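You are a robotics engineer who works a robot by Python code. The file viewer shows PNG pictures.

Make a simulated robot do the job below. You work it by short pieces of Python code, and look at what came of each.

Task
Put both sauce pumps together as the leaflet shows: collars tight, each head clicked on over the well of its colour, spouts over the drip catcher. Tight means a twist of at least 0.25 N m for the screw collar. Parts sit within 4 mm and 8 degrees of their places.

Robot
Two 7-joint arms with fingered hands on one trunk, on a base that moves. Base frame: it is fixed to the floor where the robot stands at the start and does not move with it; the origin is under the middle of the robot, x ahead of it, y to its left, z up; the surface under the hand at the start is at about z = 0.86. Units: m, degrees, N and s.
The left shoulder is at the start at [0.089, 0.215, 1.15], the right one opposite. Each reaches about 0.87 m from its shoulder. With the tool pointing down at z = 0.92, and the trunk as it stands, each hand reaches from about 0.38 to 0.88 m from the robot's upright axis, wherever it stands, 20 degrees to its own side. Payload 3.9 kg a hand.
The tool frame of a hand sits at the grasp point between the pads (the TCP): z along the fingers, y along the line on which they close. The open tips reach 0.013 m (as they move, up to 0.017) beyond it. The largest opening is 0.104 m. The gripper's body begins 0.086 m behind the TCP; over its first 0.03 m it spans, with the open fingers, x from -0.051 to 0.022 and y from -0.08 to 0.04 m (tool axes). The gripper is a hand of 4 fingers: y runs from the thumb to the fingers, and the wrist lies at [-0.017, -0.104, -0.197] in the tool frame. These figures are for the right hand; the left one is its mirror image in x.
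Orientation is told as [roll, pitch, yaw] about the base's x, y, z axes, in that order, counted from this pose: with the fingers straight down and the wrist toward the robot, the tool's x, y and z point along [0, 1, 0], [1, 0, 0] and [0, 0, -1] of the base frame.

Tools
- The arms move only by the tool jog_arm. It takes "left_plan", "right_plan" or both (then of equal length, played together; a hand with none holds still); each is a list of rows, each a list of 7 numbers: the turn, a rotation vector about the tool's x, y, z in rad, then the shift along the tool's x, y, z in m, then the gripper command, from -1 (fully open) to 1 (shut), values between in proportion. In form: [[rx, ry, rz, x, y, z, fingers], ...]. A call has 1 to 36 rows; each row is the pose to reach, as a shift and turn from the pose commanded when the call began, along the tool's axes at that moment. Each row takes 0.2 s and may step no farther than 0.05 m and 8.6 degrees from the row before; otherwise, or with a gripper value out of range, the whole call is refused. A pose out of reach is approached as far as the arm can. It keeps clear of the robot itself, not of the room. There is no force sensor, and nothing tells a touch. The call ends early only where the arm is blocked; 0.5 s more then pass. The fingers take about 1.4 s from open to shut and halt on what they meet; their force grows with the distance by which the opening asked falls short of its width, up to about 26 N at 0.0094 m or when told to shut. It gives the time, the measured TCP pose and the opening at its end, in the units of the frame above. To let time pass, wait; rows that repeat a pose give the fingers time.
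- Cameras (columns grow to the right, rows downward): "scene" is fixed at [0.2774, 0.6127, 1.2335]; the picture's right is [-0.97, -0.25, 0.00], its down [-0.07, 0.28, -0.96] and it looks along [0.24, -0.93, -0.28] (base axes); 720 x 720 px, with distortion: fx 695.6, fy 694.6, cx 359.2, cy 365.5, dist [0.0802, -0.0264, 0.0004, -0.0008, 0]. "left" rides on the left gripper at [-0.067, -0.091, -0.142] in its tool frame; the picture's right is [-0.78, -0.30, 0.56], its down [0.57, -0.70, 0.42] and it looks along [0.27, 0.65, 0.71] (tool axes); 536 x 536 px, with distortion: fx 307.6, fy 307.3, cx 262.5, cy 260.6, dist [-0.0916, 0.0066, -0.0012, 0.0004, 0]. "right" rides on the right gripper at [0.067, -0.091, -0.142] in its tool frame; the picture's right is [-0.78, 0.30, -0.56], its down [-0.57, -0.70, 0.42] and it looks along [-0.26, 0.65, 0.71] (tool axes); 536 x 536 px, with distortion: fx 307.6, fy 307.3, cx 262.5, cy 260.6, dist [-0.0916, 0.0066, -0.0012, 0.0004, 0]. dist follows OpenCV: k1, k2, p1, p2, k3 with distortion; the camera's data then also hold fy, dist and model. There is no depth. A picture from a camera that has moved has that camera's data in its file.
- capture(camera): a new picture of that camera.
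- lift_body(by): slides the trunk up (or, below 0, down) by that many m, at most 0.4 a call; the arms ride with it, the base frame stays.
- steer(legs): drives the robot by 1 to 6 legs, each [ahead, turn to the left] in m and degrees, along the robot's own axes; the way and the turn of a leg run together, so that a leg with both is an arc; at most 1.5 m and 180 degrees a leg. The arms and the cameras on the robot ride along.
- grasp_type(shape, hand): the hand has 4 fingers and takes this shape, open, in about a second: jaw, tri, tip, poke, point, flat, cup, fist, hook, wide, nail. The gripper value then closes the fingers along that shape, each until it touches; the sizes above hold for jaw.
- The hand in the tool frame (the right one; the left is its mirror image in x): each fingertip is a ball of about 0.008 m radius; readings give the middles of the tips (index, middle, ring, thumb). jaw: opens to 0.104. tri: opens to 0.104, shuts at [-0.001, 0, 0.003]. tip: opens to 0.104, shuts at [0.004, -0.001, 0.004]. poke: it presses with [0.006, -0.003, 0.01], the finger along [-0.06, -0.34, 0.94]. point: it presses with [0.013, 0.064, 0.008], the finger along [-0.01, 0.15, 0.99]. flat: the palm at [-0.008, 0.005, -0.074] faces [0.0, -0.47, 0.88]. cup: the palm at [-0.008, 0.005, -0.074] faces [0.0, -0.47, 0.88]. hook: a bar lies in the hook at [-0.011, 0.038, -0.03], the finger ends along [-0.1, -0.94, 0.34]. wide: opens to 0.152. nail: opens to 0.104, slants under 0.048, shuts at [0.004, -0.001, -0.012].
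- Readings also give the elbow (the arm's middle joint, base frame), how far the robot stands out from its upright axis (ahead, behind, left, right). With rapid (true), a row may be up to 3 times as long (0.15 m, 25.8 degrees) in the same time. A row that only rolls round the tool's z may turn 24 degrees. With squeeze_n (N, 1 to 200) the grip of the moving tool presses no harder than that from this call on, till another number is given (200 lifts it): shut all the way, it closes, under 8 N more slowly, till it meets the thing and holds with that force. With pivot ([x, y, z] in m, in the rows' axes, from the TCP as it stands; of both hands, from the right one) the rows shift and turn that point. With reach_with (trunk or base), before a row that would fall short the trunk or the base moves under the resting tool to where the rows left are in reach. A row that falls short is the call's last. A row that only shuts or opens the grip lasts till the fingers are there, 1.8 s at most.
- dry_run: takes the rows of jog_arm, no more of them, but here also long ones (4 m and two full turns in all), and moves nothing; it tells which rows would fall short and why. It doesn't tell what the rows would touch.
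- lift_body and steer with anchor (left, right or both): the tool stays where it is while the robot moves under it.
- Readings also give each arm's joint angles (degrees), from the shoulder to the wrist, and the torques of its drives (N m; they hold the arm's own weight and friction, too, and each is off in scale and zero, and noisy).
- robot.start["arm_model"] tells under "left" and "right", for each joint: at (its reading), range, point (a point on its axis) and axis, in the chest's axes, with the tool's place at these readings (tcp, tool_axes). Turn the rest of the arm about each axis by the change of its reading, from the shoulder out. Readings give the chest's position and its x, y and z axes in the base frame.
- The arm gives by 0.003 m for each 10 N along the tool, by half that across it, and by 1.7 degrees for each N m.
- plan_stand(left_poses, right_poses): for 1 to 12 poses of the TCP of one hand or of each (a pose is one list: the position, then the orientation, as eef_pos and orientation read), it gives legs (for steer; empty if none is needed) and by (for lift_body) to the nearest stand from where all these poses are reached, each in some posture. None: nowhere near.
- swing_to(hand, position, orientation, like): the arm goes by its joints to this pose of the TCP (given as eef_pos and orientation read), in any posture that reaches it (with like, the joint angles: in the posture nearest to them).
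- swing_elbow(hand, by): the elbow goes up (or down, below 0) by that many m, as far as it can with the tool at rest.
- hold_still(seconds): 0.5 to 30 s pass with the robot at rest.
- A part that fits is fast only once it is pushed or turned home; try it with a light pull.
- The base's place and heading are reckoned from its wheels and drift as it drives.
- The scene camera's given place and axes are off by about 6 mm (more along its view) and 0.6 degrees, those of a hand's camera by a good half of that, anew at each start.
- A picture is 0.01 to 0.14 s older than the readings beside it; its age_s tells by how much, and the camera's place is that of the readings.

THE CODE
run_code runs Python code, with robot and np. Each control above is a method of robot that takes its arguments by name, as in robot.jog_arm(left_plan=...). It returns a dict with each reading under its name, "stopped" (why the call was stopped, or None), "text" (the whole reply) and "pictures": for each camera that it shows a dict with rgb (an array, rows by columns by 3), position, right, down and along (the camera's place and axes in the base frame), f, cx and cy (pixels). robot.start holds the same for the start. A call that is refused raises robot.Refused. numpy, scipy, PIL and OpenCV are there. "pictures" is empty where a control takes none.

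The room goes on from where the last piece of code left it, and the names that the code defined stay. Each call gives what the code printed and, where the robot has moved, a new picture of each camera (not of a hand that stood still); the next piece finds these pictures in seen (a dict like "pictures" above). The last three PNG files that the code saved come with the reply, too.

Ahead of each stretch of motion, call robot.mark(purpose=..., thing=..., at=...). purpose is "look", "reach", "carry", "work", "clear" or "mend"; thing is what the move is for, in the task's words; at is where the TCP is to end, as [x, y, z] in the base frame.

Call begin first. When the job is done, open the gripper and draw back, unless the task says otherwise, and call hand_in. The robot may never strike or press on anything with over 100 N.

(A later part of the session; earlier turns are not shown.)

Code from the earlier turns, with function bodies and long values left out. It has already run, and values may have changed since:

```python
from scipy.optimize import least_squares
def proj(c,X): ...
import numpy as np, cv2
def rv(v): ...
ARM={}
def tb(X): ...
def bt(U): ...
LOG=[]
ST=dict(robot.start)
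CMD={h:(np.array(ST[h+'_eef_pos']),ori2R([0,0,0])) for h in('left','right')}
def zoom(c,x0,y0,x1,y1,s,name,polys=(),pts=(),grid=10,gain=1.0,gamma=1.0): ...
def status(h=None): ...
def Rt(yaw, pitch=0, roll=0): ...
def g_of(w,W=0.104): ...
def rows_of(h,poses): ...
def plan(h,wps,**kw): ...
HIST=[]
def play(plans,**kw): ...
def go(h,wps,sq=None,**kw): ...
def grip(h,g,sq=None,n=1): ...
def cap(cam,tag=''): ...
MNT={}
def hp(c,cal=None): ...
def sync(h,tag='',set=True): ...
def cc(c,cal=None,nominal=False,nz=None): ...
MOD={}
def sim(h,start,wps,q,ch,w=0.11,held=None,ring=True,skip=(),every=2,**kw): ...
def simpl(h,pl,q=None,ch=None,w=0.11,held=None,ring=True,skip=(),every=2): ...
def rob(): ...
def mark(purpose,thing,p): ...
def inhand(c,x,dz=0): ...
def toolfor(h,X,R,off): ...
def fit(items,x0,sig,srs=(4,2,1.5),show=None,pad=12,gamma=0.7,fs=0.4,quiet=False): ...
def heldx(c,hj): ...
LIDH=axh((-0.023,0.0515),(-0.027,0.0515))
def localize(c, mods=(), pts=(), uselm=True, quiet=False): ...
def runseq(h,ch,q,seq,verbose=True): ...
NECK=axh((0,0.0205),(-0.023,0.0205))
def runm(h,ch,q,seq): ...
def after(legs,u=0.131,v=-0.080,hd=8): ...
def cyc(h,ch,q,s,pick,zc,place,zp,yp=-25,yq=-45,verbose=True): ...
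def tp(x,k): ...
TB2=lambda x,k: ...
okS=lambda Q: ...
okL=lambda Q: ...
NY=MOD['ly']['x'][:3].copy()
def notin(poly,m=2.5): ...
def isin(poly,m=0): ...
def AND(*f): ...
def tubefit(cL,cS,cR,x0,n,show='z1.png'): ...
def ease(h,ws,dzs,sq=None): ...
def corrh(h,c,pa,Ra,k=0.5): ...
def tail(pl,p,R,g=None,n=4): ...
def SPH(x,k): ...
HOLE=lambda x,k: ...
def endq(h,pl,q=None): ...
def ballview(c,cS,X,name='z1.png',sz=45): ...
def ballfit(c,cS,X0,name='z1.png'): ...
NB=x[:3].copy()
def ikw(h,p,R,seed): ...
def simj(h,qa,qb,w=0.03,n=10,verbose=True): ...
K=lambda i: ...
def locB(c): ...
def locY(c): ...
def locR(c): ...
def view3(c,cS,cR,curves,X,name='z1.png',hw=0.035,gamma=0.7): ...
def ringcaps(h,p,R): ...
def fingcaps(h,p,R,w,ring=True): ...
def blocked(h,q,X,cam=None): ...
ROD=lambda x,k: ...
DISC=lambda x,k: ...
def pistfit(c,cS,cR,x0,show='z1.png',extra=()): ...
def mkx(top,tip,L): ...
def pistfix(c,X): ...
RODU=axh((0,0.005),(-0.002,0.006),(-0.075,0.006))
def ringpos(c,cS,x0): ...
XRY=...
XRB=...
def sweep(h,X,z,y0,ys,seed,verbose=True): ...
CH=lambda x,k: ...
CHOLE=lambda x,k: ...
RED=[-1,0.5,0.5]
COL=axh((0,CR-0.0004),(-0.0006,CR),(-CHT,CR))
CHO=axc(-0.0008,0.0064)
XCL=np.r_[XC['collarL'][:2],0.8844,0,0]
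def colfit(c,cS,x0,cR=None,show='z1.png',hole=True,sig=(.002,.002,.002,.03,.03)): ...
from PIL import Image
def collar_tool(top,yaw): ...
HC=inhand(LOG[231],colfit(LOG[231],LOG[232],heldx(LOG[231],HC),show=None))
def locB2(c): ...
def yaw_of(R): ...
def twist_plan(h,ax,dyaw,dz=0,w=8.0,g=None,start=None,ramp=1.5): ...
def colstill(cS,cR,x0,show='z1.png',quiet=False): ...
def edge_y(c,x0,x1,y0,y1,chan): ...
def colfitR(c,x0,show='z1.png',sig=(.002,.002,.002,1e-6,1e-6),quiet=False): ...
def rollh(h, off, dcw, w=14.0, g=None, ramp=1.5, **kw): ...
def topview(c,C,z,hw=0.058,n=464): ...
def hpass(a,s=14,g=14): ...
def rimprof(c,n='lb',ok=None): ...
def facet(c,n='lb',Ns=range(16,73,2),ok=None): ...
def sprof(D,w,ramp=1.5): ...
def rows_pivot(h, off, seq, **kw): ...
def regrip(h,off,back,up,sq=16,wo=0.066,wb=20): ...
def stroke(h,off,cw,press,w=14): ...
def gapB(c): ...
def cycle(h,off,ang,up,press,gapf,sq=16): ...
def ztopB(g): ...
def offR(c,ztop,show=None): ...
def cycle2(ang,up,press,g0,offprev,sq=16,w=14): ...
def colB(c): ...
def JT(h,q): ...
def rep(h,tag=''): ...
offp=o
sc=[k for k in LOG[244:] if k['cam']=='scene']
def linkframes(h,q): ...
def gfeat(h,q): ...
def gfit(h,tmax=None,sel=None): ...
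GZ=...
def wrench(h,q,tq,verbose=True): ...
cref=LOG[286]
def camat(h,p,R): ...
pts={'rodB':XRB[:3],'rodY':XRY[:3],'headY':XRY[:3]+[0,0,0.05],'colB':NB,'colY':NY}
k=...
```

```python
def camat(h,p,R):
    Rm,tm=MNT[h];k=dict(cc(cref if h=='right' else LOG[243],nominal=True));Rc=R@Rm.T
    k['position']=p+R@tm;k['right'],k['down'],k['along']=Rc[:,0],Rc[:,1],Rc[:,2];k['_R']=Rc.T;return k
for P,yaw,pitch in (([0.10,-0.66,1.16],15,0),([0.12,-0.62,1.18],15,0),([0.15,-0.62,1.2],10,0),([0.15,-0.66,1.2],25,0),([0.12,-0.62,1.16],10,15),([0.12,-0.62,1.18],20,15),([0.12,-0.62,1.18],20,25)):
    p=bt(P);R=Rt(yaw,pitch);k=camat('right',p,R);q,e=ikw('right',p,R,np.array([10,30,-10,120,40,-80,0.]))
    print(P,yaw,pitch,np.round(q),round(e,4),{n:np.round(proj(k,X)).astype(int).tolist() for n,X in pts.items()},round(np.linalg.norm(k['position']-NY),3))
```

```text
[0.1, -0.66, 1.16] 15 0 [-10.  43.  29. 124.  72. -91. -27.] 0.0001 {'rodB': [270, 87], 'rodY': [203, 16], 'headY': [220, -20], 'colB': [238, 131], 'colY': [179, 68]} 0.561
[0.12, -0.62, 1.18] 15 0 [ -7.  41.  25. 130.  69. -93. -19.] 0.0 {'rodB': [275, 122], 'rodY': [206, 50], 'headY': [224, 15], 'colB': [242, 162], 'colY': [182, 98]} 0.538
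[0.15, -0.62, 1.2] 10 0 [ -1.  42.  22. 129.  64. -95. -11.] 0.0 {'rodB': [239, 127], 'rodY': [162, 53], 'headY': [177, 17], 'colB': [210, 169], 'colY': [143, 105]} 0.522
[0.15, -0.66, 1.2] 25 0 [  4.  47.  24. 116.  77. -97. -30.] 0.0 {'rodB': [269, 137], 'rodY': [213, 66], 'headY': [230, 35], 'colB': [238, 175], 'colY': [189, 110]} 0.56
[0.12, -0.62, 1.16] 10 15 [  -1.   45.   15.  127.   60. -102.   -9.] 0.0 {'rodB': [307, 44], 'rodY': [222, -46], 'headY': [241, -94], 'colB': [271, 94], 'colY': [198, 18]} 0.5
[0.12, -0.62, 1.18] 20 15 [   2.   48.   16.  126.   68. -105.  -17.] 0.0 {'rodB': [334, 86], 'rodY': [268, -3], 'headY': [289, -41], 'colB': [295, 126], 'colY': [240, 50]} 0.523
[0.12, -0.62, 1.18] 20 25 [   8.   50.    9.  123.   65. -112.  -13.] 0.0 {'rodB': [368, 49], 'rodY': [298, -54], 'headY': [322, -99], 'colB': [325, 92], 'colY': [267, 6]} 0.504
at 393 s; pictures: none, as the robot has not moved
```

```python
pRw=bt([0.13,-0.63,1.2]);RRw=Rt(14)
cp,cRr=CMD['right']
st=(cp+[0,0,0.019],cRr)
q,st=sim('right',st,[(np.r_[cp[:2],1.17],cRr),(bt([0.30,-0.55,1.2]),Rt(-35)),(pRw,RRw)],np.array(ST['right_joint angles']),rob(),w=0.066,ring=False,every=2)
print()
for yg in (20,0):
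    ph=np.r_[XCL[:2],0.94]
    q,st=sim('left',CMD['left'],[(bt([0.47,0.08,1.04]),Rt(yg-10)),(ph,Rt(yg))],np.array(ST['left_joint angles']),rob(),w=0.08,ring=False,every=0)
    q,st=sim('left',st,[(np.r_[XCL[:2],0.884],Rt(yg))],q,rob(),w=0.08,ring=False,every=0)
    q,st=sim('left',st,[(np.r_[XCL[:2],0.95],Rt(yg)),(bt([0.45,-0.15,1.15]),Rt(35)),(np.r_[NY[:2],1.16],Rt(50))],q,rob(),w=0.05,ring=False,every=3,held=(0,0.012,0.03))
    q,st=sim('left',st,[(np.r_[NY[:2],1.05],Rt(50))],q,rob(),w=0.05,ring=False,every=0,skip=('rodY','tubeY','lidY','jarY'))
    q,st=sim('left',st,[(np.r_[NY[:2],1.05],Rt(y)) for y in (0,-60,-135)],q,rob(),w=0.066,ring=False,every=4,skip=('rodY','tubeY','lidY','jarY'))
```

```text
[ 0.408 -0.493  1.052] [ 41.  20. -43.  77.   5. -96.  90.] 0.0 [ 0.02 -0.47  1.21] [(-0.01, 'palm', 'rodB'), (0.009, 'thumbtip', 'tubeB')]
   [ 0.408 -0.493  1.118] [  44.   21.  -39.   82.    7. -103.   87.] 0.0 [ 0.03 -0.48  1.23] [(0.019, 'thumbtip', 'rodB'), (0.029, 'fing', 'rodB')]
   [ 0.394 -0.501  1.172] [  45.   25.  -36.   91.    9. -108.   80.] 0.0 [ 0.03 -0.5   1.23] [(0.05, 'thumbtip', 'rodB'), (0.053, 'fing', 'rodB')]
   [ 0.354 -0.522  1.185] [  37.   33.  -31.  106.   14. -104.   69.] 0.0 [-0.02 -0.53  1.22] [(0.074, 'fing', 'rodB'), (0.087, 'thumbtip', 'rodB')]
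   [ 0.313 -0.543  1.196] [ 28.  41. -23. 117.  22. -99.  56.] 0.0 [-0.08 -0.56  1.22] [(0.103, 'fing', 'rodB'), (0.122, 'fing', 'rodB')]
   [ 0.268 -0.565  1.2  ] [ 18.  47. -13. 125.  32. -92.  42.] 0.0 [-0.13 -0.58  1.22] [(0.136, 'fing', 'rodB'), (0.155, 'fing', 'rodB')]
   [ 0.222 -0.587  1.2  ] [  7.  51.   0. 130.  46. -86.  25.] 0.0001 [-0.19 -0.58  1.23] [(0.175, 'fing', 'rodB'), (0.189, 'fing', 'rodB')]
   [ 0.176 -0.608  1.2  ] [ -2.  52.  14. 131.  61. -84.   5.] 0.0 [-0.23 -0.57  1.23] [(0.218, 'fing', 'rodB'), (0.226, 'fing', 'rodB')]
   [ 0.136 -0.627  1.2  ] [ -8.  52.  24. 129.  74. -86. -12.] 0.0 [-0.26 -0.57  1.23] [(0.26, 'fing', 'rodB'), (0.264, 'fing', 'rodB')]
   [ 0.13 -0.63  1.2 ] [ -8.  52.  25. 128.  76. -87. -15.] 0.0 [-0.26 -0.57  1.23] [(0.266, 'fing', 'rodB'), (0.269, 'fing', 'rodB')]
worst (-0.01, 'palm', 'rodB', 0) emax 0.0001 q [ -8.  52.  25. 128.  76. -87. -15.]

worst (0.08, 'fing', 'leaflet', 11) emax 0.0001 q [ -6.  35.  -8.  96.   3. -62.  58.]
worst (0.058, 'fing', 'leaflet', 3) emax 0.0002 q [ -5.  32. -11.  86.  -1. -54.  61.]
   [0.481 0.139 0.894] [ -5.  33. -10.  88.  -0. -55.  60.] 0.0002 [0.05 0.21 1.15] [(0.068, 'fing', 'leaflet'), (0.075, 'held', 'leaflet')]
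   [0.476 0.097 0.979] [ -4.  33.  -9. 103.   0. -72.  61.] 0.0 [0.05 0.21 1.16] [(0.101, 'fing', 'leaflet'), (0.107, 'held', 'leaflet')]
   [0.466 0.001 1.046] [  6.  27. -17. 108.  -7. -92.  68.] 0.0 [0.09 0.16 1.14] [(0.142, 'fing', 'leaflet'), (0.148, 'held', 'leaflet')]
   [ 0.456 -0.095  1.112] [  21.   18.  -24.  106.  -12. -109.   74.] 0.0 [0.14 0.09 1.15] [(0.155, 'held', 'heads'), (0.168, 'thumbtip', 'heads')]
   [ 0.44  -0.199  1.152] [  32.  -10.  -16.   89.  -38. -112.   70.] 0.0 [ 0.12 -0.06  1.17] [(0.118, 'thumbtip', 'rodY'), (0.12, 'thumb', 'rodY')]
   [ 0.415 -0.314  1.158] [  46.  -20.  -15.   64.  -39. -112.   90.] 0.0167 [ 0.13 -0.13  1.22] [(0.012, 'held', 'rodY'), (0.028, 'thumbtip', 'rodY')]
   [ 0.407 -0.352  1.16 ] [  57.  -20.  -18.   50.  -28. -112.  101.] 0.0241 [ 0.14 -0.15  1.26] [(-0.0, 'held', 'rodY'), (0.035, 'thumbtip', 'rodY')]
worst (-0.001, 'held', 'rodY', 16) emax 0.0241 q [  57.  -20.  -18.   50.  -28. -112.  101.]
worst (0.063, 'thumbtip', 'lidB', 4) emax 0.02 q [  50.  -20.  -24.   43.  -24. -105.  110.]
   [ 0.407 -0.352  1.05 ] [  49.  -20.  -25.   44.  -25. -105.  108.] 0.0 [ 0.13 -0.13  1.23] [(0.059, 'thumbtip', 'lidB'), (0.065, 'cam', 'rodB')]
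   [ 0.407 -0.352  1.05 ] [ 37. -13. -32.  64. -26. -96.  84.] 0.0 [ 0.12 -0.09  1.19] [(0.073, 'thumbtip', 'lidB'), (0.079, 'thumbtip', 'jarB')]
   [ 0.407 -0.352  1.05 ] [ 30.  -6. -36.  78. -18. -85.  60.] 0.0 [ 0.12 -0.05  1.16] [(0.075, 'fing', 'lidB'), (0.081, 'fing', 'jarB')]
   [ 0.407 -0.352  1.05 ] [ 28.   2. -35.  87.  -1. -75.  34.] 0.0 [ 0.13 -0.01  1.16] [(0.057, 'fing', 'lidB'), (0.064, 'fing', 'jarB')]
   [ 0.407 -0.352  1.05 ] [ 31.   9. -34.  89.  22. -70.   6.] 0.0 [0.16 0.02 1.17] [(0.046, 'fing', 'lidB'), (0.053, 'fing', 'jarB')]
   [ 0.407 -0.352  1.05 ] [ 38.  13. -32.  83.  48. -72. -25.] 0.0 [0.2  0.02 1.19] [(0.047, 'fing', 'lidB'), (0.048, 'fing', 'lidB')]
   [ 0.407 -0.352  1.05 ] [ 48.  13. -32.  68.  67. -80. -55.] 0.0001 [ 0.23 -0.01  1.23] [(0.047, 'fing', 'lidB'), (0.054, 'fing', 'jarB')]
   [ 0.407 -0.352  1.05 ] [ 59.   9. -34.  50.  76. -88. -79.] 0.0 [ 0.24 -0.05  1.28] [(0.055, 'fing', 'lidB'), (0.061, 'fing', 'jarB')]
worst (0.045, 'fing', 'lidB', 17) emax 0.0001 q [ 59.   9. -34.  50.  76. -88. -79.]
worst (0.073, 'fing', 'leaflet', 11) emax 0.0001 q [ -9.  37.  -4.  97.  17. -53.  33.]
worst (0.048, 'fing', 'leaflet', 3) emax 0.0001 q [ -7.  33.  -7.  87.  14. -45.  33.]
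   [0.481 0.139 0.894] [ -7.  34.  -6.  89.  14. -46.  33.] 0.0002 [0.04 0.22 1.16] [(0.063, 'fing', 'leaflet'), (0.069, 'fing', 'leaflet')]
   [0.476 0.097 0.979] [ -7.  34.  -5. 104.   9. -64.  41.] 0.0 [0.04 0.22 1.16] [(0.102, 'fing', 'leaflet'), (0.105, 'fing', 'leaflet')]
   [0.466 0.001 1.046] [  4.  25. -13. 111.  -5. -86.  56.] 0.0 [0.08 0.16 1.14] [(0.142, 'fing', 'leaflet'), (0.148, 'fing', 'leaflet')]
   [ 0.456 -0.095  1.112] [  19.   15.  -21.  106.  -15. -107.   68.] 0.0 [0.13 0.08 1.15] [(0.155, 'held', 'heads'), (0.168, 'thumbtip', 'heads')]
   [ 0.44  -0.199  1.152] [  32.  -10.  -16.   89.  -38. -112.   70.] 0.0 [ 0.12 -0.06  1.17] [(0.118, 'thumbtip', 'rodY'), (0.12, 'thumb', 'rodY')]
   [ 0.415 -0.314  1.158] [  46.  -20.  -15.   64.  -39. -112.   90.] 0.0167 [ 0.13 -0.13  1.22] [(0.012, 'held', 'rodY'), (0.028, 'thumbtip', 'rodY')]
   [ 0.407 -0.352  1.16 ] [  57.  -20.  -18.   50.  -28. -112.  101.] 0.0241 [ 0.14 -0.15  1.26] [(-0.0, 'held', 'rodY'), (0.035, 'thumbtip', 'rodY')]
worst (-0.001, 'held', 'rodY', 16) emax 0.0241 q [  57.  -20.  -18.   50.  -28. -112.  101.]
worst (0.063, 'thumbtip', 'lidB', 4) emax 0.02 q [  50.  -20.  -24.   43.  -24. -105.  110.]
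   [ 0.407 -0.352  1.05 ] [  49.  -20.  -25.   44.  -25. -105.  108.] 0.0 [ 0.13 -0.13  1.23] [(0.059, 'thumbtip', 'lidB'), (0.065, 'cam', 'rodB')]
   [ 0.407 -0.352  1.05 ] [ 37. -13. -32.  64. -26. -96.  84.] 0.0 [ 0.12 -0.09  1.19] [(0.073, 'thumbtip', 'lidB'), (0.079, 'thumbtip', 'jarB')]
   [ 0.407 -0.352  1.05 ] [ 30.  -6. -36.  78. -18. -85.  60.] 0.0 [ 0.12 -0.05  1.16] [(0.075, 'fing', 'lidB'), (0.081, 'fing', 'jarB')]
   [ 0.407 -0.352  1.05 ] [ 28.   2. -35.  87.  -1. -75.  34.] 0.0 [ 0.13 -0.01  1.16] [(0.057, 'fing', 'lidB'), (0.064, 'fing', 'jarB')]
   [ 0.407 -0.352  1.05 ] [ 31.   9. -34.  89.  22. -70.   6.] 0.0 [0.16 0.02 1.17] [(0.046, 'fing', 'lidB'), (0.053, 'fing', 'jarB')]
   [ 0.407 -0.352  1.05 ] [ 38.  13. -32.  83.  48. -72. -25.] 0.0 [0.2  0.02 1.19] [(0.047, 'fing', 'lidB'), (0.048, 'fing', 'lidB')]
   [ 0.407 -0.352  1.05 ] [ 48.  13. -32.  68.  67. -80. -55.] 0.0001 [ 0.23 -0.01  1.23] [(0.047, 'fing', 'lidB'), (0.054, 'fing', 'jarB')]
   [ 0.407 -0.352  1.05 ] [ 59.   9. -34.  50.  76. -88. -79.] 0.0 [ 0.24 -0.05  1.28] [(0.055, 'fing', 'lidB'), (0.061, 'fing', 'jarB')]
worst (0.045, 'fing', 'lidB', 17) emax 0.0001 q [ 59.   9. -34.  50.  76. -88. -79.]
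at 393 s; pictures: none, as the robot has not moved
```

```python
mark('clear','red collar',pRw)
g=g_of(0.068)
rows_pivot('right',offp,[(0,-d,1) for d in sprof(0.0185,0.006,1)]+[(0,-0.0185,g)])
c=rep('right','let go');wrench('right',ST['right_joint angles'],ST['right_joint torques'])
cp,cRr=CMD['right']
go('right',[(np.r_[cp[:2],1.17],cRr),(bt([0.30,-0.55,1.2]),Rt(-35)),(pRw,RRw)],v=0.04,w=8,blend=0.03)
status('right')
cS=cap('scene');print(gapB(cS));SB1=cS
mark('reach','red collar',np.r_[XCL[:2],0.884])
ph=np.r_[XCL[:2],0.935];RhL=Rt(10)
pl=plan('left',[(bt([0.47,0.08,1.04]),Rt(0),g_of(0.076)),(ph+[0,0,0.012],RhL)],v=0.04,blend=0.06)
play({'left':tail(pl,ph,RhL,n=3)});status('left')
c=sync('left','over collarL',set=False);cR=cap('right','park');RP1=cR
```

```text
let go #288 err [-0.3 -1.1  1.3] [-0.7 -0.1 -0.2] [ 0.1  -0.04 -0.01] cam [ 0.09 -0.22  0.05] w 0.0654 tq [16.84, 2.35, 4.79, 6.18, -1.71, -0.01, -0.03] q [ 40.  19. -43.  77.   4. -95.  91.]
F [-0.1 -0.   0. ] M [-0.03  0.01] T -0.05 +- 0.09 res [-0.5 -0.2  0.1  0.1 -0.3  0.   0. ]
right p [-0.0995 -0.6343  1.2008] tb [ 0.1301 -0.6287  1.2008] ori [0.0, 0.0, -6.3] w 0.0653 err mm [0.5 1.2 0.8] deg [ 0.02 -0.01  0.15]
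   q [-8.8, 51.0, 26.0, 129.6, 75.8, -87.9, -14.6] elb [-0.255 -0.559  1.228] tq [6.95, 10.1, 5.99, 3.52, -0.72, 0.57, 0.08]
   t 399.9 stopped None chest [-0.1749, -0.0559, 1.4024] [-0.1751, -0.056, -41.4]
[13.05, 12.82, 12.76]
left p [ 0.4991 -0.0387  0.9351] tb [0.4808 0.1394 0.9351] ori [-0.1, 0.0, -10.8] w 0.0753 err mm [-0.1  0.1  0.1] deg [-0.07  0.01 -0.35]
   q [-8.4, 34.4, -4.4, 96.5, 8.7, -55.9, 44.1] elb [0.044 0.226 1.16 ] tq [8.32, 5.76, 7.07, 7.66, -1.54, 0.75, 0.25]
   t 403.2 stopped None chest [-0.1751, -0.0558, 1.4024] [-0.1751, -0.056, -41.4]
left #290 true [ 0.5006 -0.0389  0.9352] tb [0.4823 0.1397 0.9352] ori [ -0.02  -0.02 -10.98] err [ 1.5 -0.1  0.2] [-0.03 -0.02 -0.38] w 0.0753
at 403 s; pictures: scene, right, left
```

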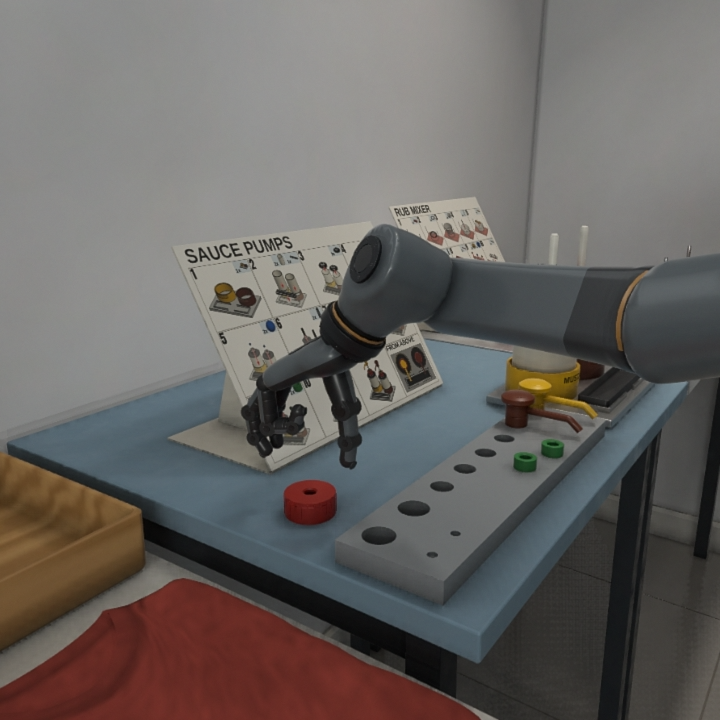

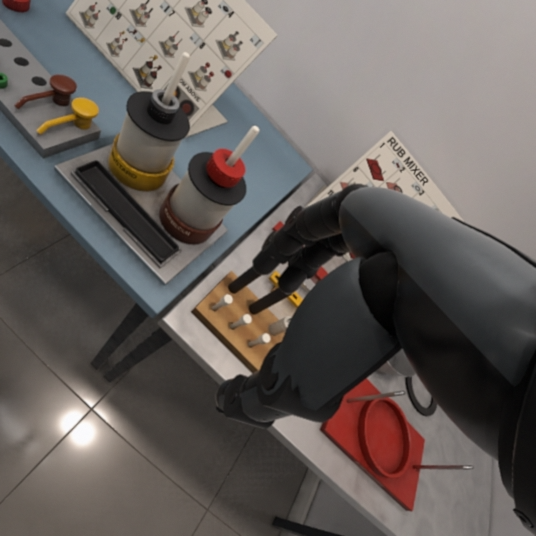

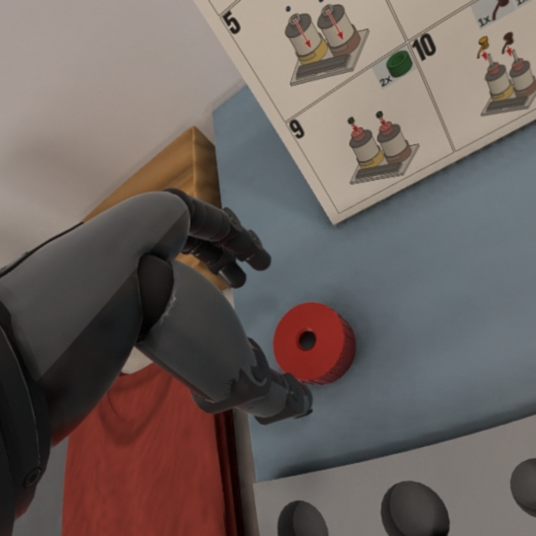

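```python
localize(c,[])
cS=cap('scene')
x=fit([(c,COL,dict(chan=RED,pol=1,th=5,ok=lambda Q:(Q[:,1]<365)|(Q[:,0]>312))),(c,CHO,dict(pol=-1,th=3)),(cS,COL,dict(chan=RED,pol=1,th=5))],XCL,[.003,.003,.001,1e-6,1e-6],show='z1.png')
print(tb(x[:3]),tb(XCL[:3]));XCL2=x
localize(cR,[('ly',LIDH,dict(pol=1)),('lb',LIDH,dict(pol=1))],uselm=True)
view3(None,SB1,cR,[(LIDH,MOD['lb']['x']),(RODU,XRB),(COL,np.r_[NB[:2],1.044,0,0])],np.r_[NB[:2],1.06],name='z2.png',hw=0.07)
```

```text
loc #290 [ 0.4  0.9  1.1 -0.8 -0.2  0.7] lm 16 []
fit [ 0.4992 -0.0394  0.8842  0.      0.    ] sd [0.1 0.1 0.1] [(290, 143, 0.43, 0.43), (290, 30, 0.24, -0.17), (292, 108, 0.33, 0.32)]
[0.4812 0.1388 0.8842] [0.4809 0.1393 0.8844]
  loc #291 [ 4.4  1.5 -1.3 -3.4 -1.4  0.6] lm 51 [('ly', 101, 0.43), ('lb', 100, 0.51)]
at 403 s; pictures: z1.png, z2.png
```

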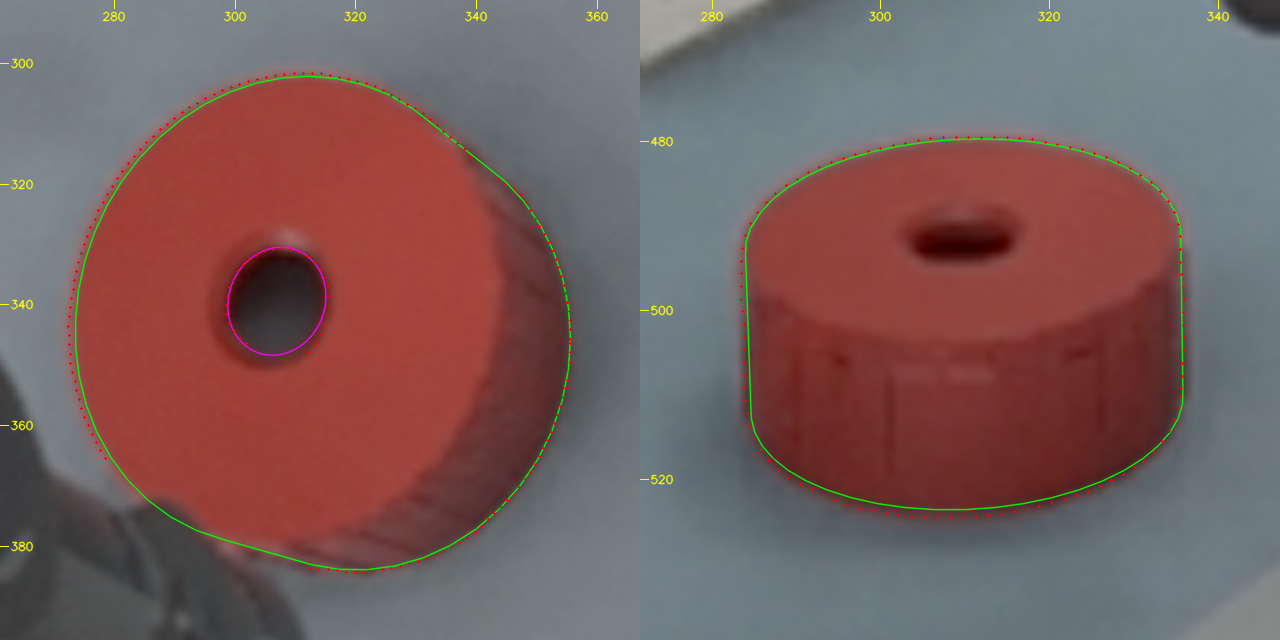

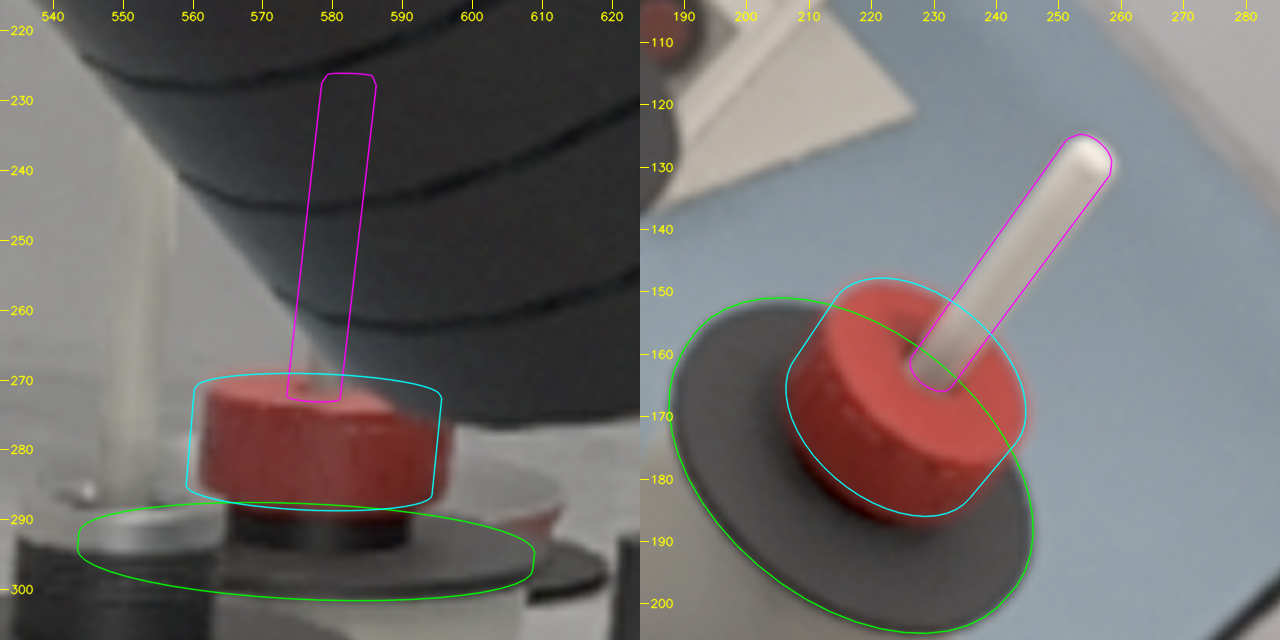

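```python
pa=toolfor('left',XCL2[:3],RhL,[0.0,-0.0015,-0.0005]);pc,Rc=corrh('left',c,pa,RhL,0.5);print(tb(pa),tb(pc))
pl=plan('left',[(pc+[0,0,0.010],Rc,g_of(0.066))],v=0.02,ramp=1.0)
play({'left':tail(pl,pc,Rc,n=3)})
grip('left',1,sq=8,n=2);status('left')
c=sync('left','collarL gripped',set=False)
mark('carry','red collar',np.r_[NY[:2],1.051])
go('left',[(CMD['left'][0]+[0,0,0.03],)],v=0.02,ramp=1.0)
c=sync('left','collarL lifted',set=False);localize(c,[]);cS=cap('scene')
xc=colfit(c,cS,heldx(c,HC));HC2=inhand(c,xc)
```

```text
[0.4826 0.139  0.8837] [0.4819 0.1383 0.8831]
left p [ 0.4986 -0.0395  0.8837] tb [0.4806 0.1385 0.8837] ori [-0.1, 0.0, -10.2] w 0.0469 err mm [-1.2  0.6  0.6] deg [-0.11 -0.    0.08]
   q [-6.6, 31.7, -7.4, 87.1, 4.6, -48.4, 46.7] elb [0.047 0.212 1.152] tq [8.28, 5.94, 6.62, 6.99, -1.43, 0.55, 0.19]
   t 406.6 stopped None chest [-0.175, -0.0558, 1.4028] [-0.1751, -0.056, -41.4]
left #293 true [ 0.4994 -0.0402  0.8829] tb [0.4817 0.1381 0.8829] ori [ -0.21  -0.02 -10.52] err [-0.3 -0.2 -0.2] [-0.24  0.01 -0.08] w 0.0469
left #294 true [ 0.5008 -0.0397  0.912 ] tb [0.4827 0.139  0.912 ] ori [ -0.26  -0.09 -10.45] err [ 1.   0.4 -1.1] [-0.31 -0.06 -0.02] w 0.0468
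  loc #294 [ 0.2  0.6  1.3  0.2 -0.7 -0.3] lm 11 []
fit [ 0.4989 -0.0357  0.9121 -0.0441  0.0083] sd [0.1 0.  0.1 3.3 4.1] [(294, 65, 0.29, 0.15), (294, 31, 0.08, 0.02), (294, 15, 0.29, -0.29), (295, 51, 0.15, 0.11)]
  in hand: top [ 2.9 -2.7  1.2] tilt deg (tool x,y) [-2.33 -0.14] ref [ 2.9 -2.7  1.2]
at 408 s; pictures: scene, left, z1.png
```

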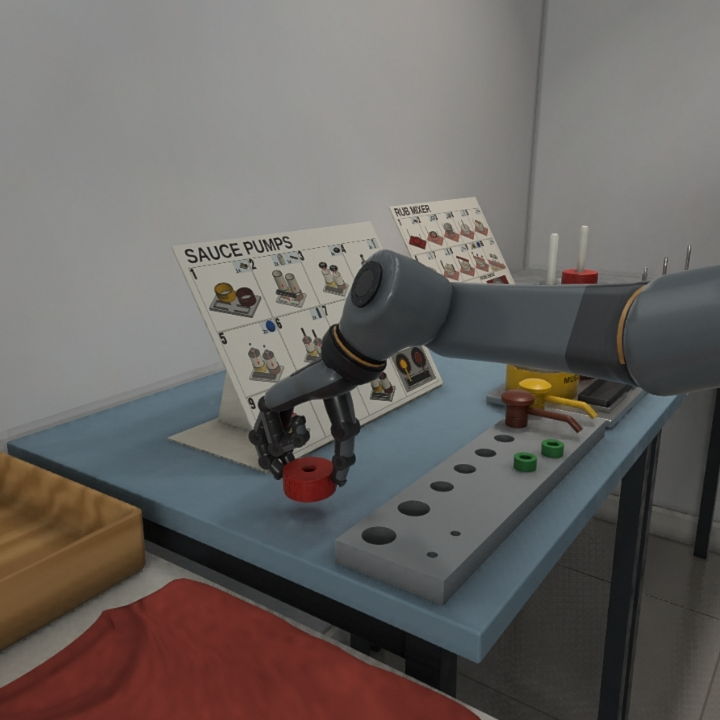

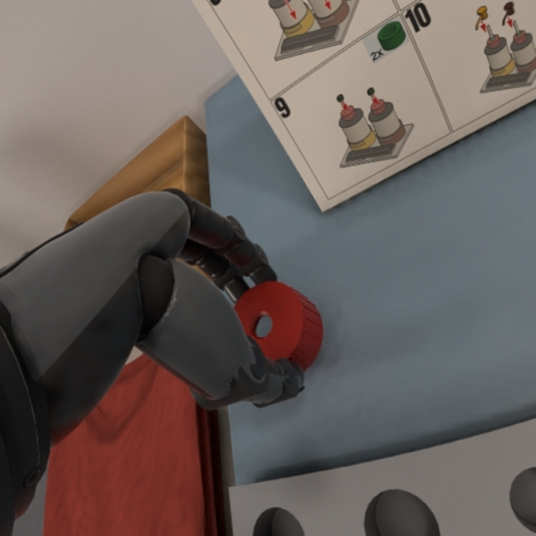

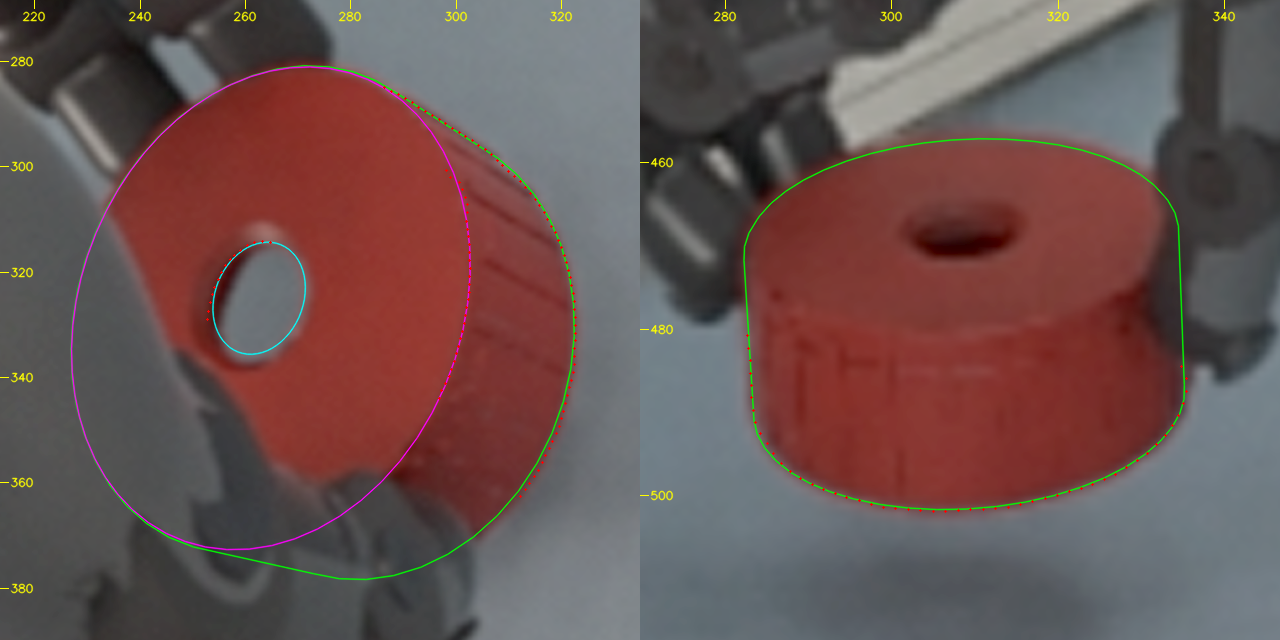

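```python
def holdpose(H,top,yaw):
    # tool pose that holds the part (top point H[0], axis H[1] in tool axes) upright with its top at 'top'
    R=Rt(yaw);a=R@H[1];ax=np.cross(a,[0,0,1.]);Q=rv(ax/np.linalg.norm(ax)*np.arcsin(np.linalg.norm(ax))) if np.linalg.norm(ax)>1e-9 else np.eye(3)
    R=Q@R;return np.array(top)-R@H[0],R
Hm=(HC2[0]*0.7+HC[0]*0.3,HC2[1]*0.7+HC[1]*0.3)
ph,Rh=holdpose(Hm,np.r_[XRY[:2],1.152],22)
wps=[(bt([0.475,0.10,0.99]),Rt(12)),(bt([0.445,-0.17,1.16]),Rt(18)),(ph+[0,0,0.012],Rh)]
pl=tail(plan('left',wps,v=0.04,blend=0.08,ramp=2.5),ph,Rh,n=4)
q,st=simpl('left',pl,w=0.055,held=(0,0.012,0.03),ring=False,every=3)
r=robot.dry_run(left_plan=rows_of('left',pl));print(r['text'][:300])
if 'short' not in r['text']:
    play({'left':pl});status('left')
    c=sync('left','collarY hover',set=False);cS=cap('scene');cR=cap('right')
```

```text
[0.481 0.135 0.92 ] [ -8.  33.  -6.  94.   7. -54.  46.] 0.0001 [0.04 0.21 1.16] [(0.073, 'fing', 'leaflet'), (0.08, 'held', 'leaflet')]
   [0.473 0.078 0.995] [ -6.  32.  -7. 107.   4. -71.  50.] 0.0 [0.05 0.21 1.15] [(0.11, 'fing', 'leaflet'), (0.114, 'fing', 'leaflet')]
   [ 0.462 -0.013  1.061] [  4.  27. -15. 114.  -3. -88.  56.] 0.0 [0.09 0.16 1.15] [(0.15, 'fing', 'leaflet'), (0.156, 'fing', 'leaflet')]
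   [ 0.452 -0.11   1.122] [  18.   20.  -23.  112.   -8. -104.   62.] 0.0 [0.14 0.1  1.15] [(0.157, 'held', 'heads'), (0.174, 'thumbtip', 'heads')]
   [ 0.436 -0.213  1.158] [  31.    8.  -29.  101.  -14. -112.   67.] 0.0001 [0.17 0.01 1.17] [(0.108, 'held', 'rodY'), (0.115, 'thumbtip', 'rodY')]
   [ 0.416 -0.323  1.164] [  42.   -8.  -31.   80.  -21. -112.   74.] 0.0001 [ 0.16 -0.08  1.2 ] [(0.01, 'held', 'rodY'), (0.036, 'thumbtip', 'rodY')]
   [ 0.41  -0.353  1.16 ] [  46.  -11.  -31.   73.  -21. -111.   78.] 0.0 [ 0.16 -0.1   1.22] [(-0.001, 'held', 'rodY'), (0.035, 'thumbtip', 'rodY')]
   [ 0.41  -0.353  1.152] [  45.  -11.  -32.   72.  -21. -110.   78.] 0.0 [ 0.15 -0.1   1.22] [(-0.008, 'held', 'rodY'), (0.029, 'thumbtip', 'rodY')]
worst (-0.008, 'held', 'rodY', 21) emax 0.0001 q [  45.  -11.  -32.   72.  -21. -110.   78.]
every row is in reach
left fingertips at the last pose, as now bent (base frame): [[0.298, -0.479, 1.148], [0.298, -0.459, 1.149], [0.262, -0.443, 1.217], [0.233, -0.472, 1.149]]
left p [ 0.2602 -0.4742  1.1519] tb [ 0.4105 -0.3523  1.1519] ori [1.2, -0.4, 1.4] w 0.0462 err mm [ 1.   0.7 -0.4] deg [-0.19 -0.12 -0.15]
   q [49.6, -1.7, -41.5, 76.3, -4.9, -112.7, 87.1] elb [ 0.195 -0.069  1.225] tq [18.11, -0.87, 4.74, 6.9, -1.59, 0.16, 0.31]
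   t 412.5 stopped None chest [-0.1745, -0.0557, 1.4019] [-0.1751, -0.056, -41.4]
left #296 true [ 0.2603 -0.4747  1.1519] tb [ 0.4107 -0.3528  1.1519] ori [ 1.13 -0.32  1.16] err [ 1.   0.2 -0.4] [-0.29 -0.04 -0.23] w 0.0462
at 412 s; pictures: scene, left
```

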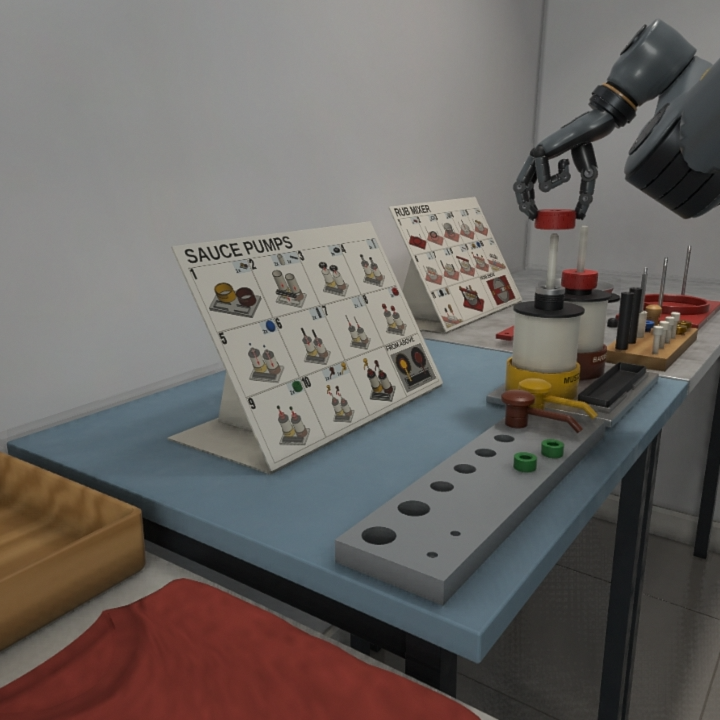

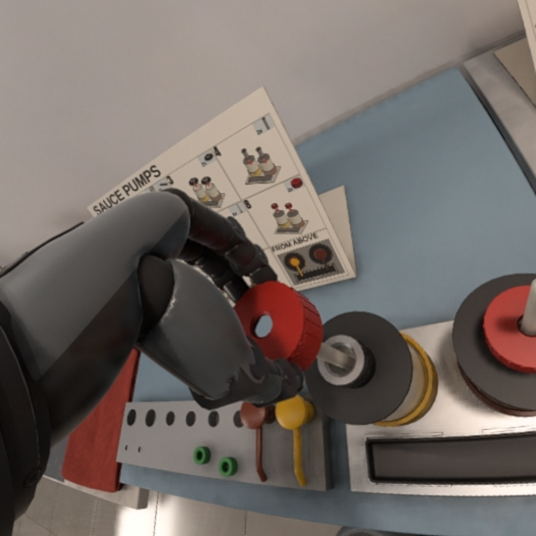

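```python
def locY2(c,**kw):localize(c,[('ly',LIDH,dict(pol=1,ok=lambda Q:(Q[:,0]>330)|(Q[:,1]>408)))],**kw)
def locRY(c):localize(c,[('ly',LIDH,dict(pol=1))],uselm=True,quiet=True)
locY2(c);locRY(cR)
xc=colfit(c,cS,heldx(c,Hm),cR=cR);HC2=inhand(c,xc)
xr=fit([(cS,RODU,dict(th=2)),(cR,RODU,dict(th=3))],XRY,[.001,.001,.001,.01,.01],srs=(2,1.5),show='z3.png')
print(tb(xc[:3]),tb(xr[:3]),tb(XRY[:3]))
view3(c,cS,cR,[(COL,xc),(RODU,XRY),(NECK,np.r_[NY,0,0])],np.r_[NY[:2],1.105],name='z2.png',hw=0.06)
```

```text
loc #296 [ 0.6  1.   0.1  1.4 -2.  -1.4] lm 33 [('ly', 146, 0.13)]
fit [ 0.2578 -0.4711  1.1517  0.0003  0.0033] sd [0.1 0.  0.1 2.6 3.7] [(296, 64, 0.4, 0.09), (296, 31, 0.17, -0.04), (296, 13, 0.45, -0.45), (297, 32, 0.23, 0.13), (298, 79, 0.63, -0.47)]
  in hand: top [ 2.6 -3.1  0.3] tilt deg (tool x,y) [-1.18 -0.62] ref [ 2.6 -3.1  0.3]
fit [ 0.257  -0.4732  1.1177 -0.0012  0.0244] sd [0.2 0.2 0.2 4.3 3.9] [(297, 57, 0.21, -0.04), (298, 64, 0.27, -0.19)]
[ 0.4071 -0.3502  1.1517] [ 0.407  -0.3525  1.1177] [ 0.4068 -0.3524  1.117 ]
at 412 s; pictures: z1.png, z3.png, z2.png
```

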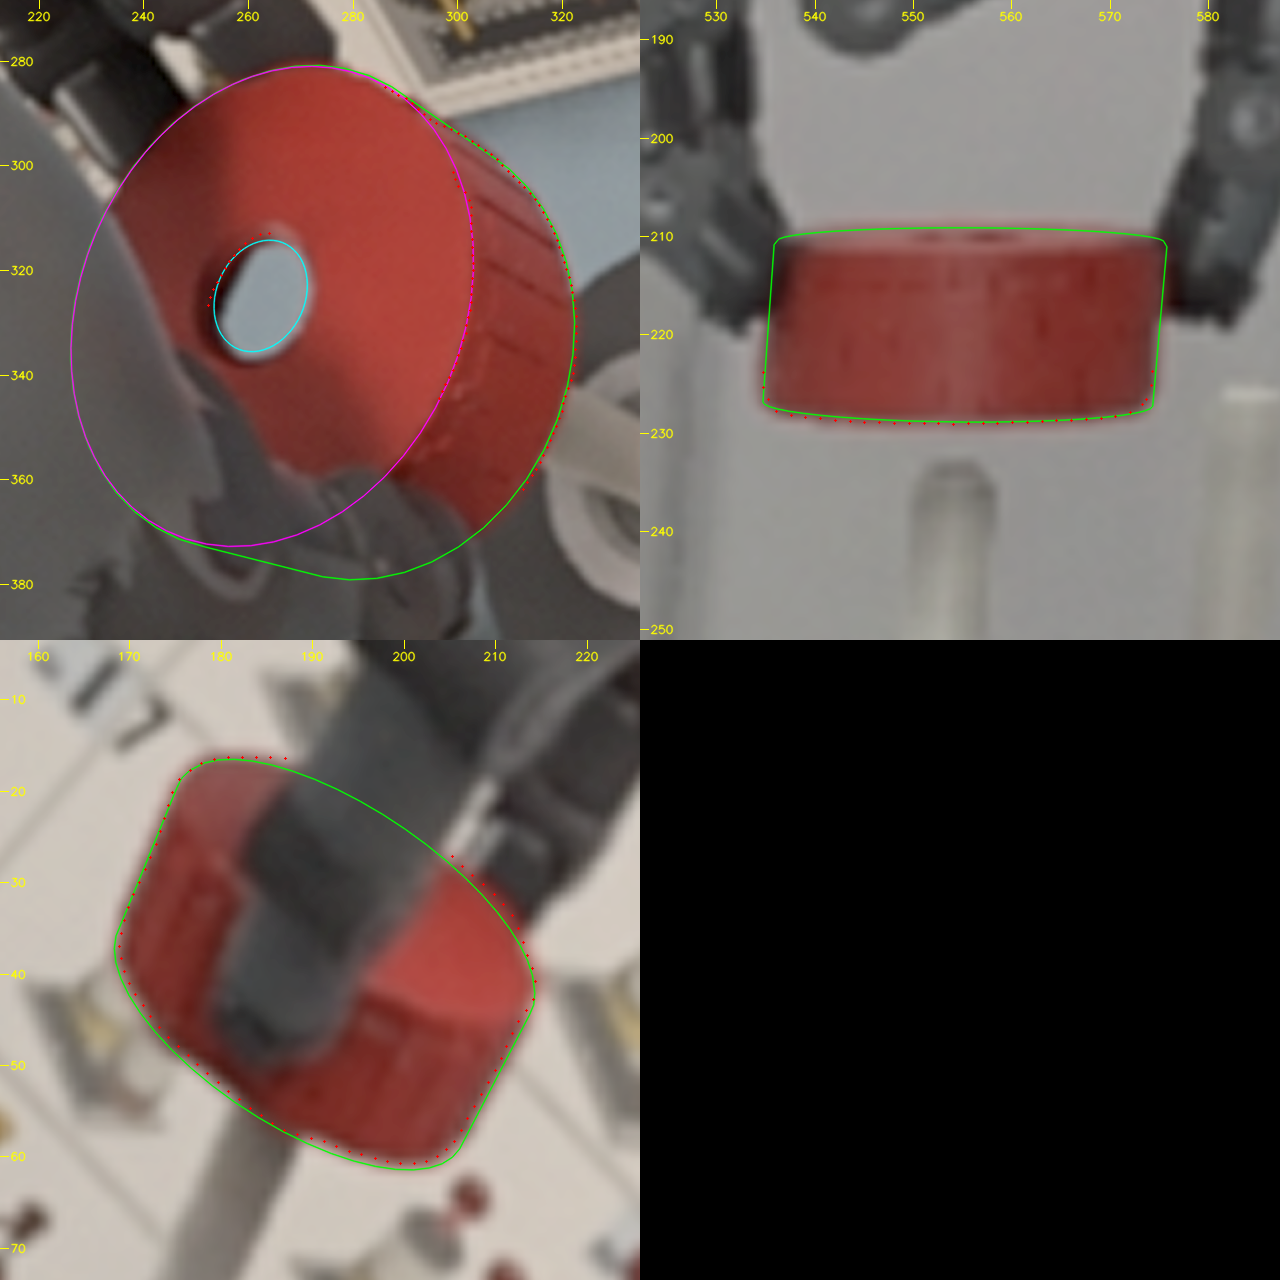

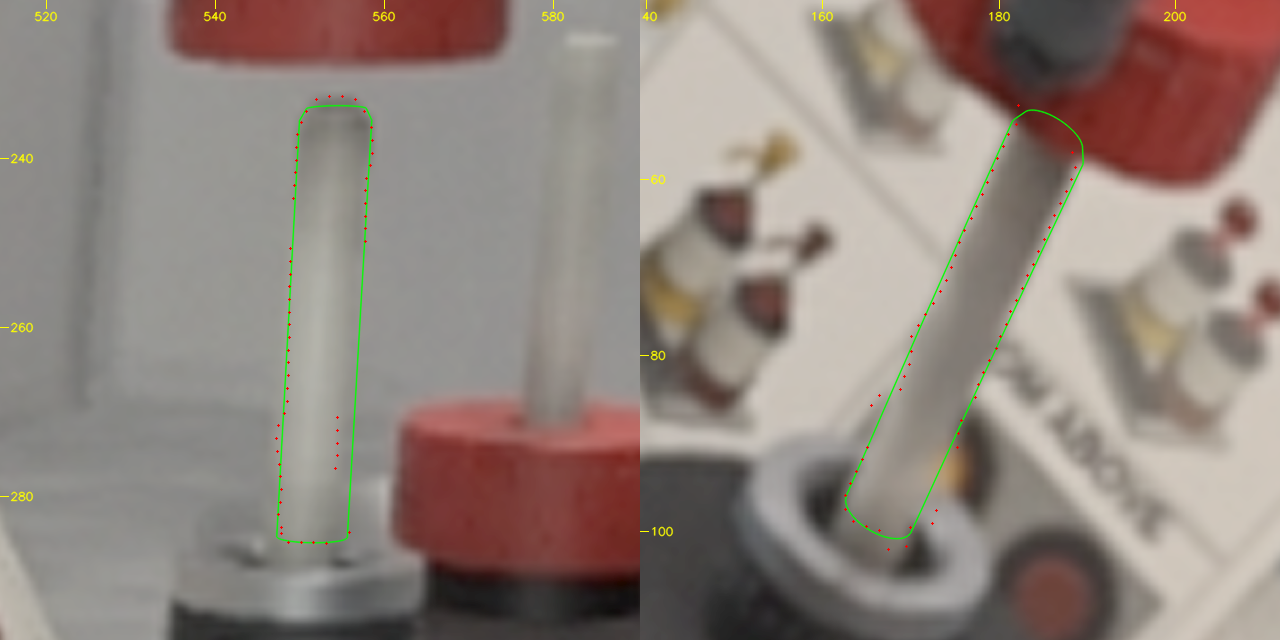

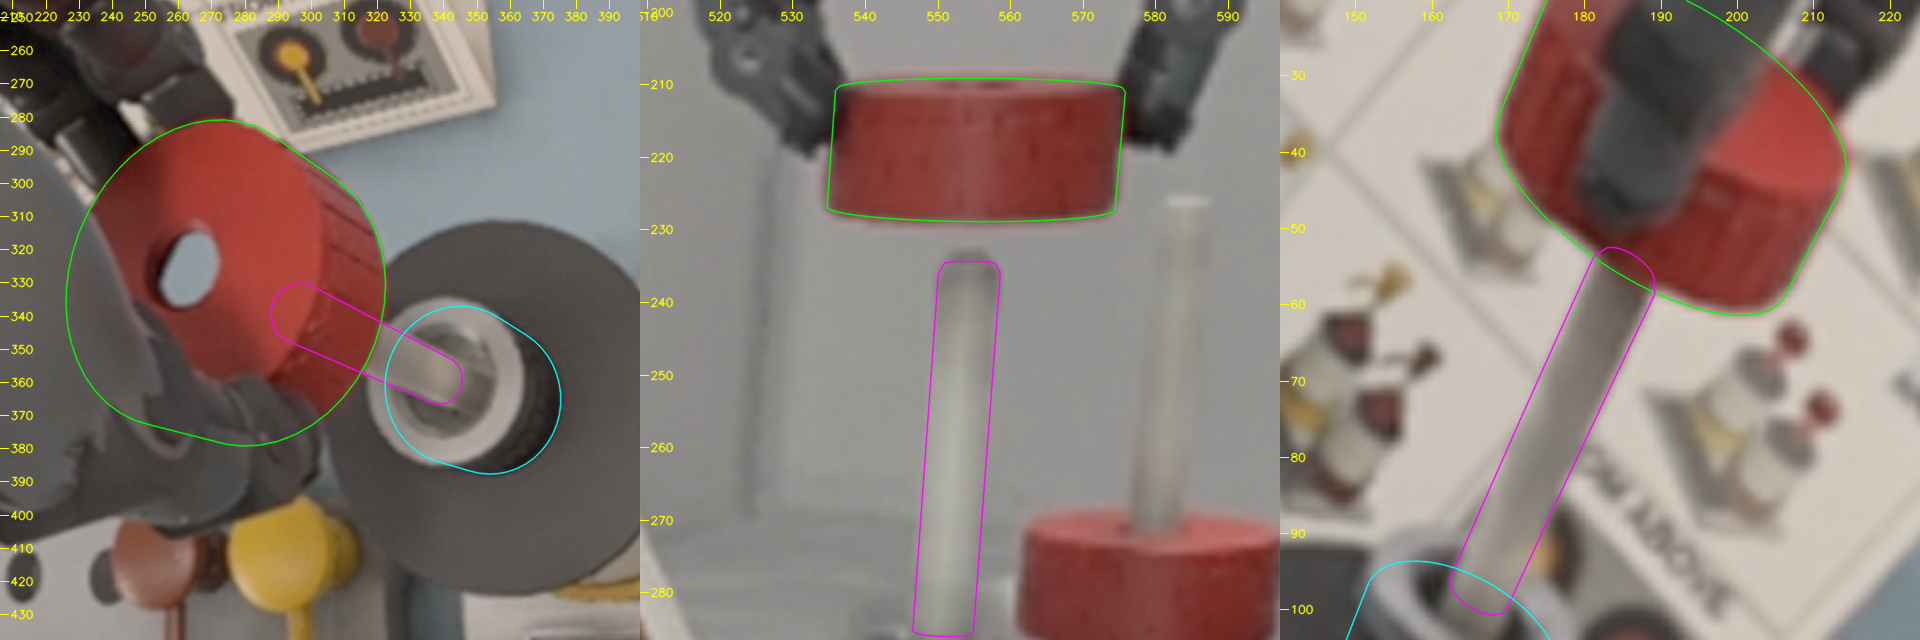

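```python
cp,cRr=CMD['left']
d=np.r_[(xr[:2]-xc[:2])*0.85,0]
pl=plan('left',[(cp+d+[0,0,-0.012],),(cp+d+[0,0,-0.027],)],v=0.012,ramp=1.5,blend=0.008)
pl=tail(pl,cp+d+[0,0,-0.044],cRr,n=4)
play({'left':pl});status('left')
c=sync('left','collarY on rod',set=False);cS=cap('scene');cR=cap('right')
locY2(c);locRY(cR)
xc=colfit(c,cS,heldx(c,HC2),cR=cR,hole=False,show=None);HC2=inhand(c,xc);print(tb(xc[:3]),tb(NY))
view3(c,cS,cR,[(COL,xc),(RODU,XRY),(NECK,np.r_[NY,0,0])],np.r_[NY[:2],1.085],name='z2.png',hw=0.06)
```

```text
left p [ 0.258  -0.4778  1.1079] tb [ 0.4096 -0.3564  1.1079] ori [1.2, -0.4, 1.4] w 0.0467 err mm [-0.5 -1.1 -0.4] deg [-0.19 -0.12 -0.15]
   q [47.9, 0.1, -46.4, 73.8, -2.0, -108.2, 91.8] elb [ 0.196 -0.059  1.22 ] tq [16.85, -0.19, 5.68, 6.8, -1.68, 0.03, 0.24]
   t 414.3 stopped None chest [-0.1748, -0.0558, 1.4017] [-0.1751, -0.056, -41.4]
left #299 true [ 0.2591 -0.4768  1.1093] tb [ 0.4103 -0.3552  1.1093] ori [ 1.13 -0.31  1.05] err [ 0.6 -0.2  1. ] [-0.29 -0.03 -0.35] w 0.0467
  loc #299 [ 0.4  1.  -0.8  0.9 -0.5  0.6] lm 40 [('ly', 139, 0.12)]
fit [ 0.256  -0.4736  1.108  -0.0158  0.0011] sd [0.1 0.  0.1 2.6 3.7] [(299, 64, 0.15, -0.0), (299, 31, 0.2, -0.05), (300, 33, 0.12, 0.03), (301, 73, 0.31, -0.14)]
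  in hand: top [ 2.3 -3.5  0.6] tilt deg (tool x,y) [-2.09 -0.42] ref [ 2.3 -3.5  0.6]
[ 0.4063 -0.3532  1.108 ] [ 0.4071 -0.3524  1.031 ]
at 414 s; pictures: scene, left, z2.png
```

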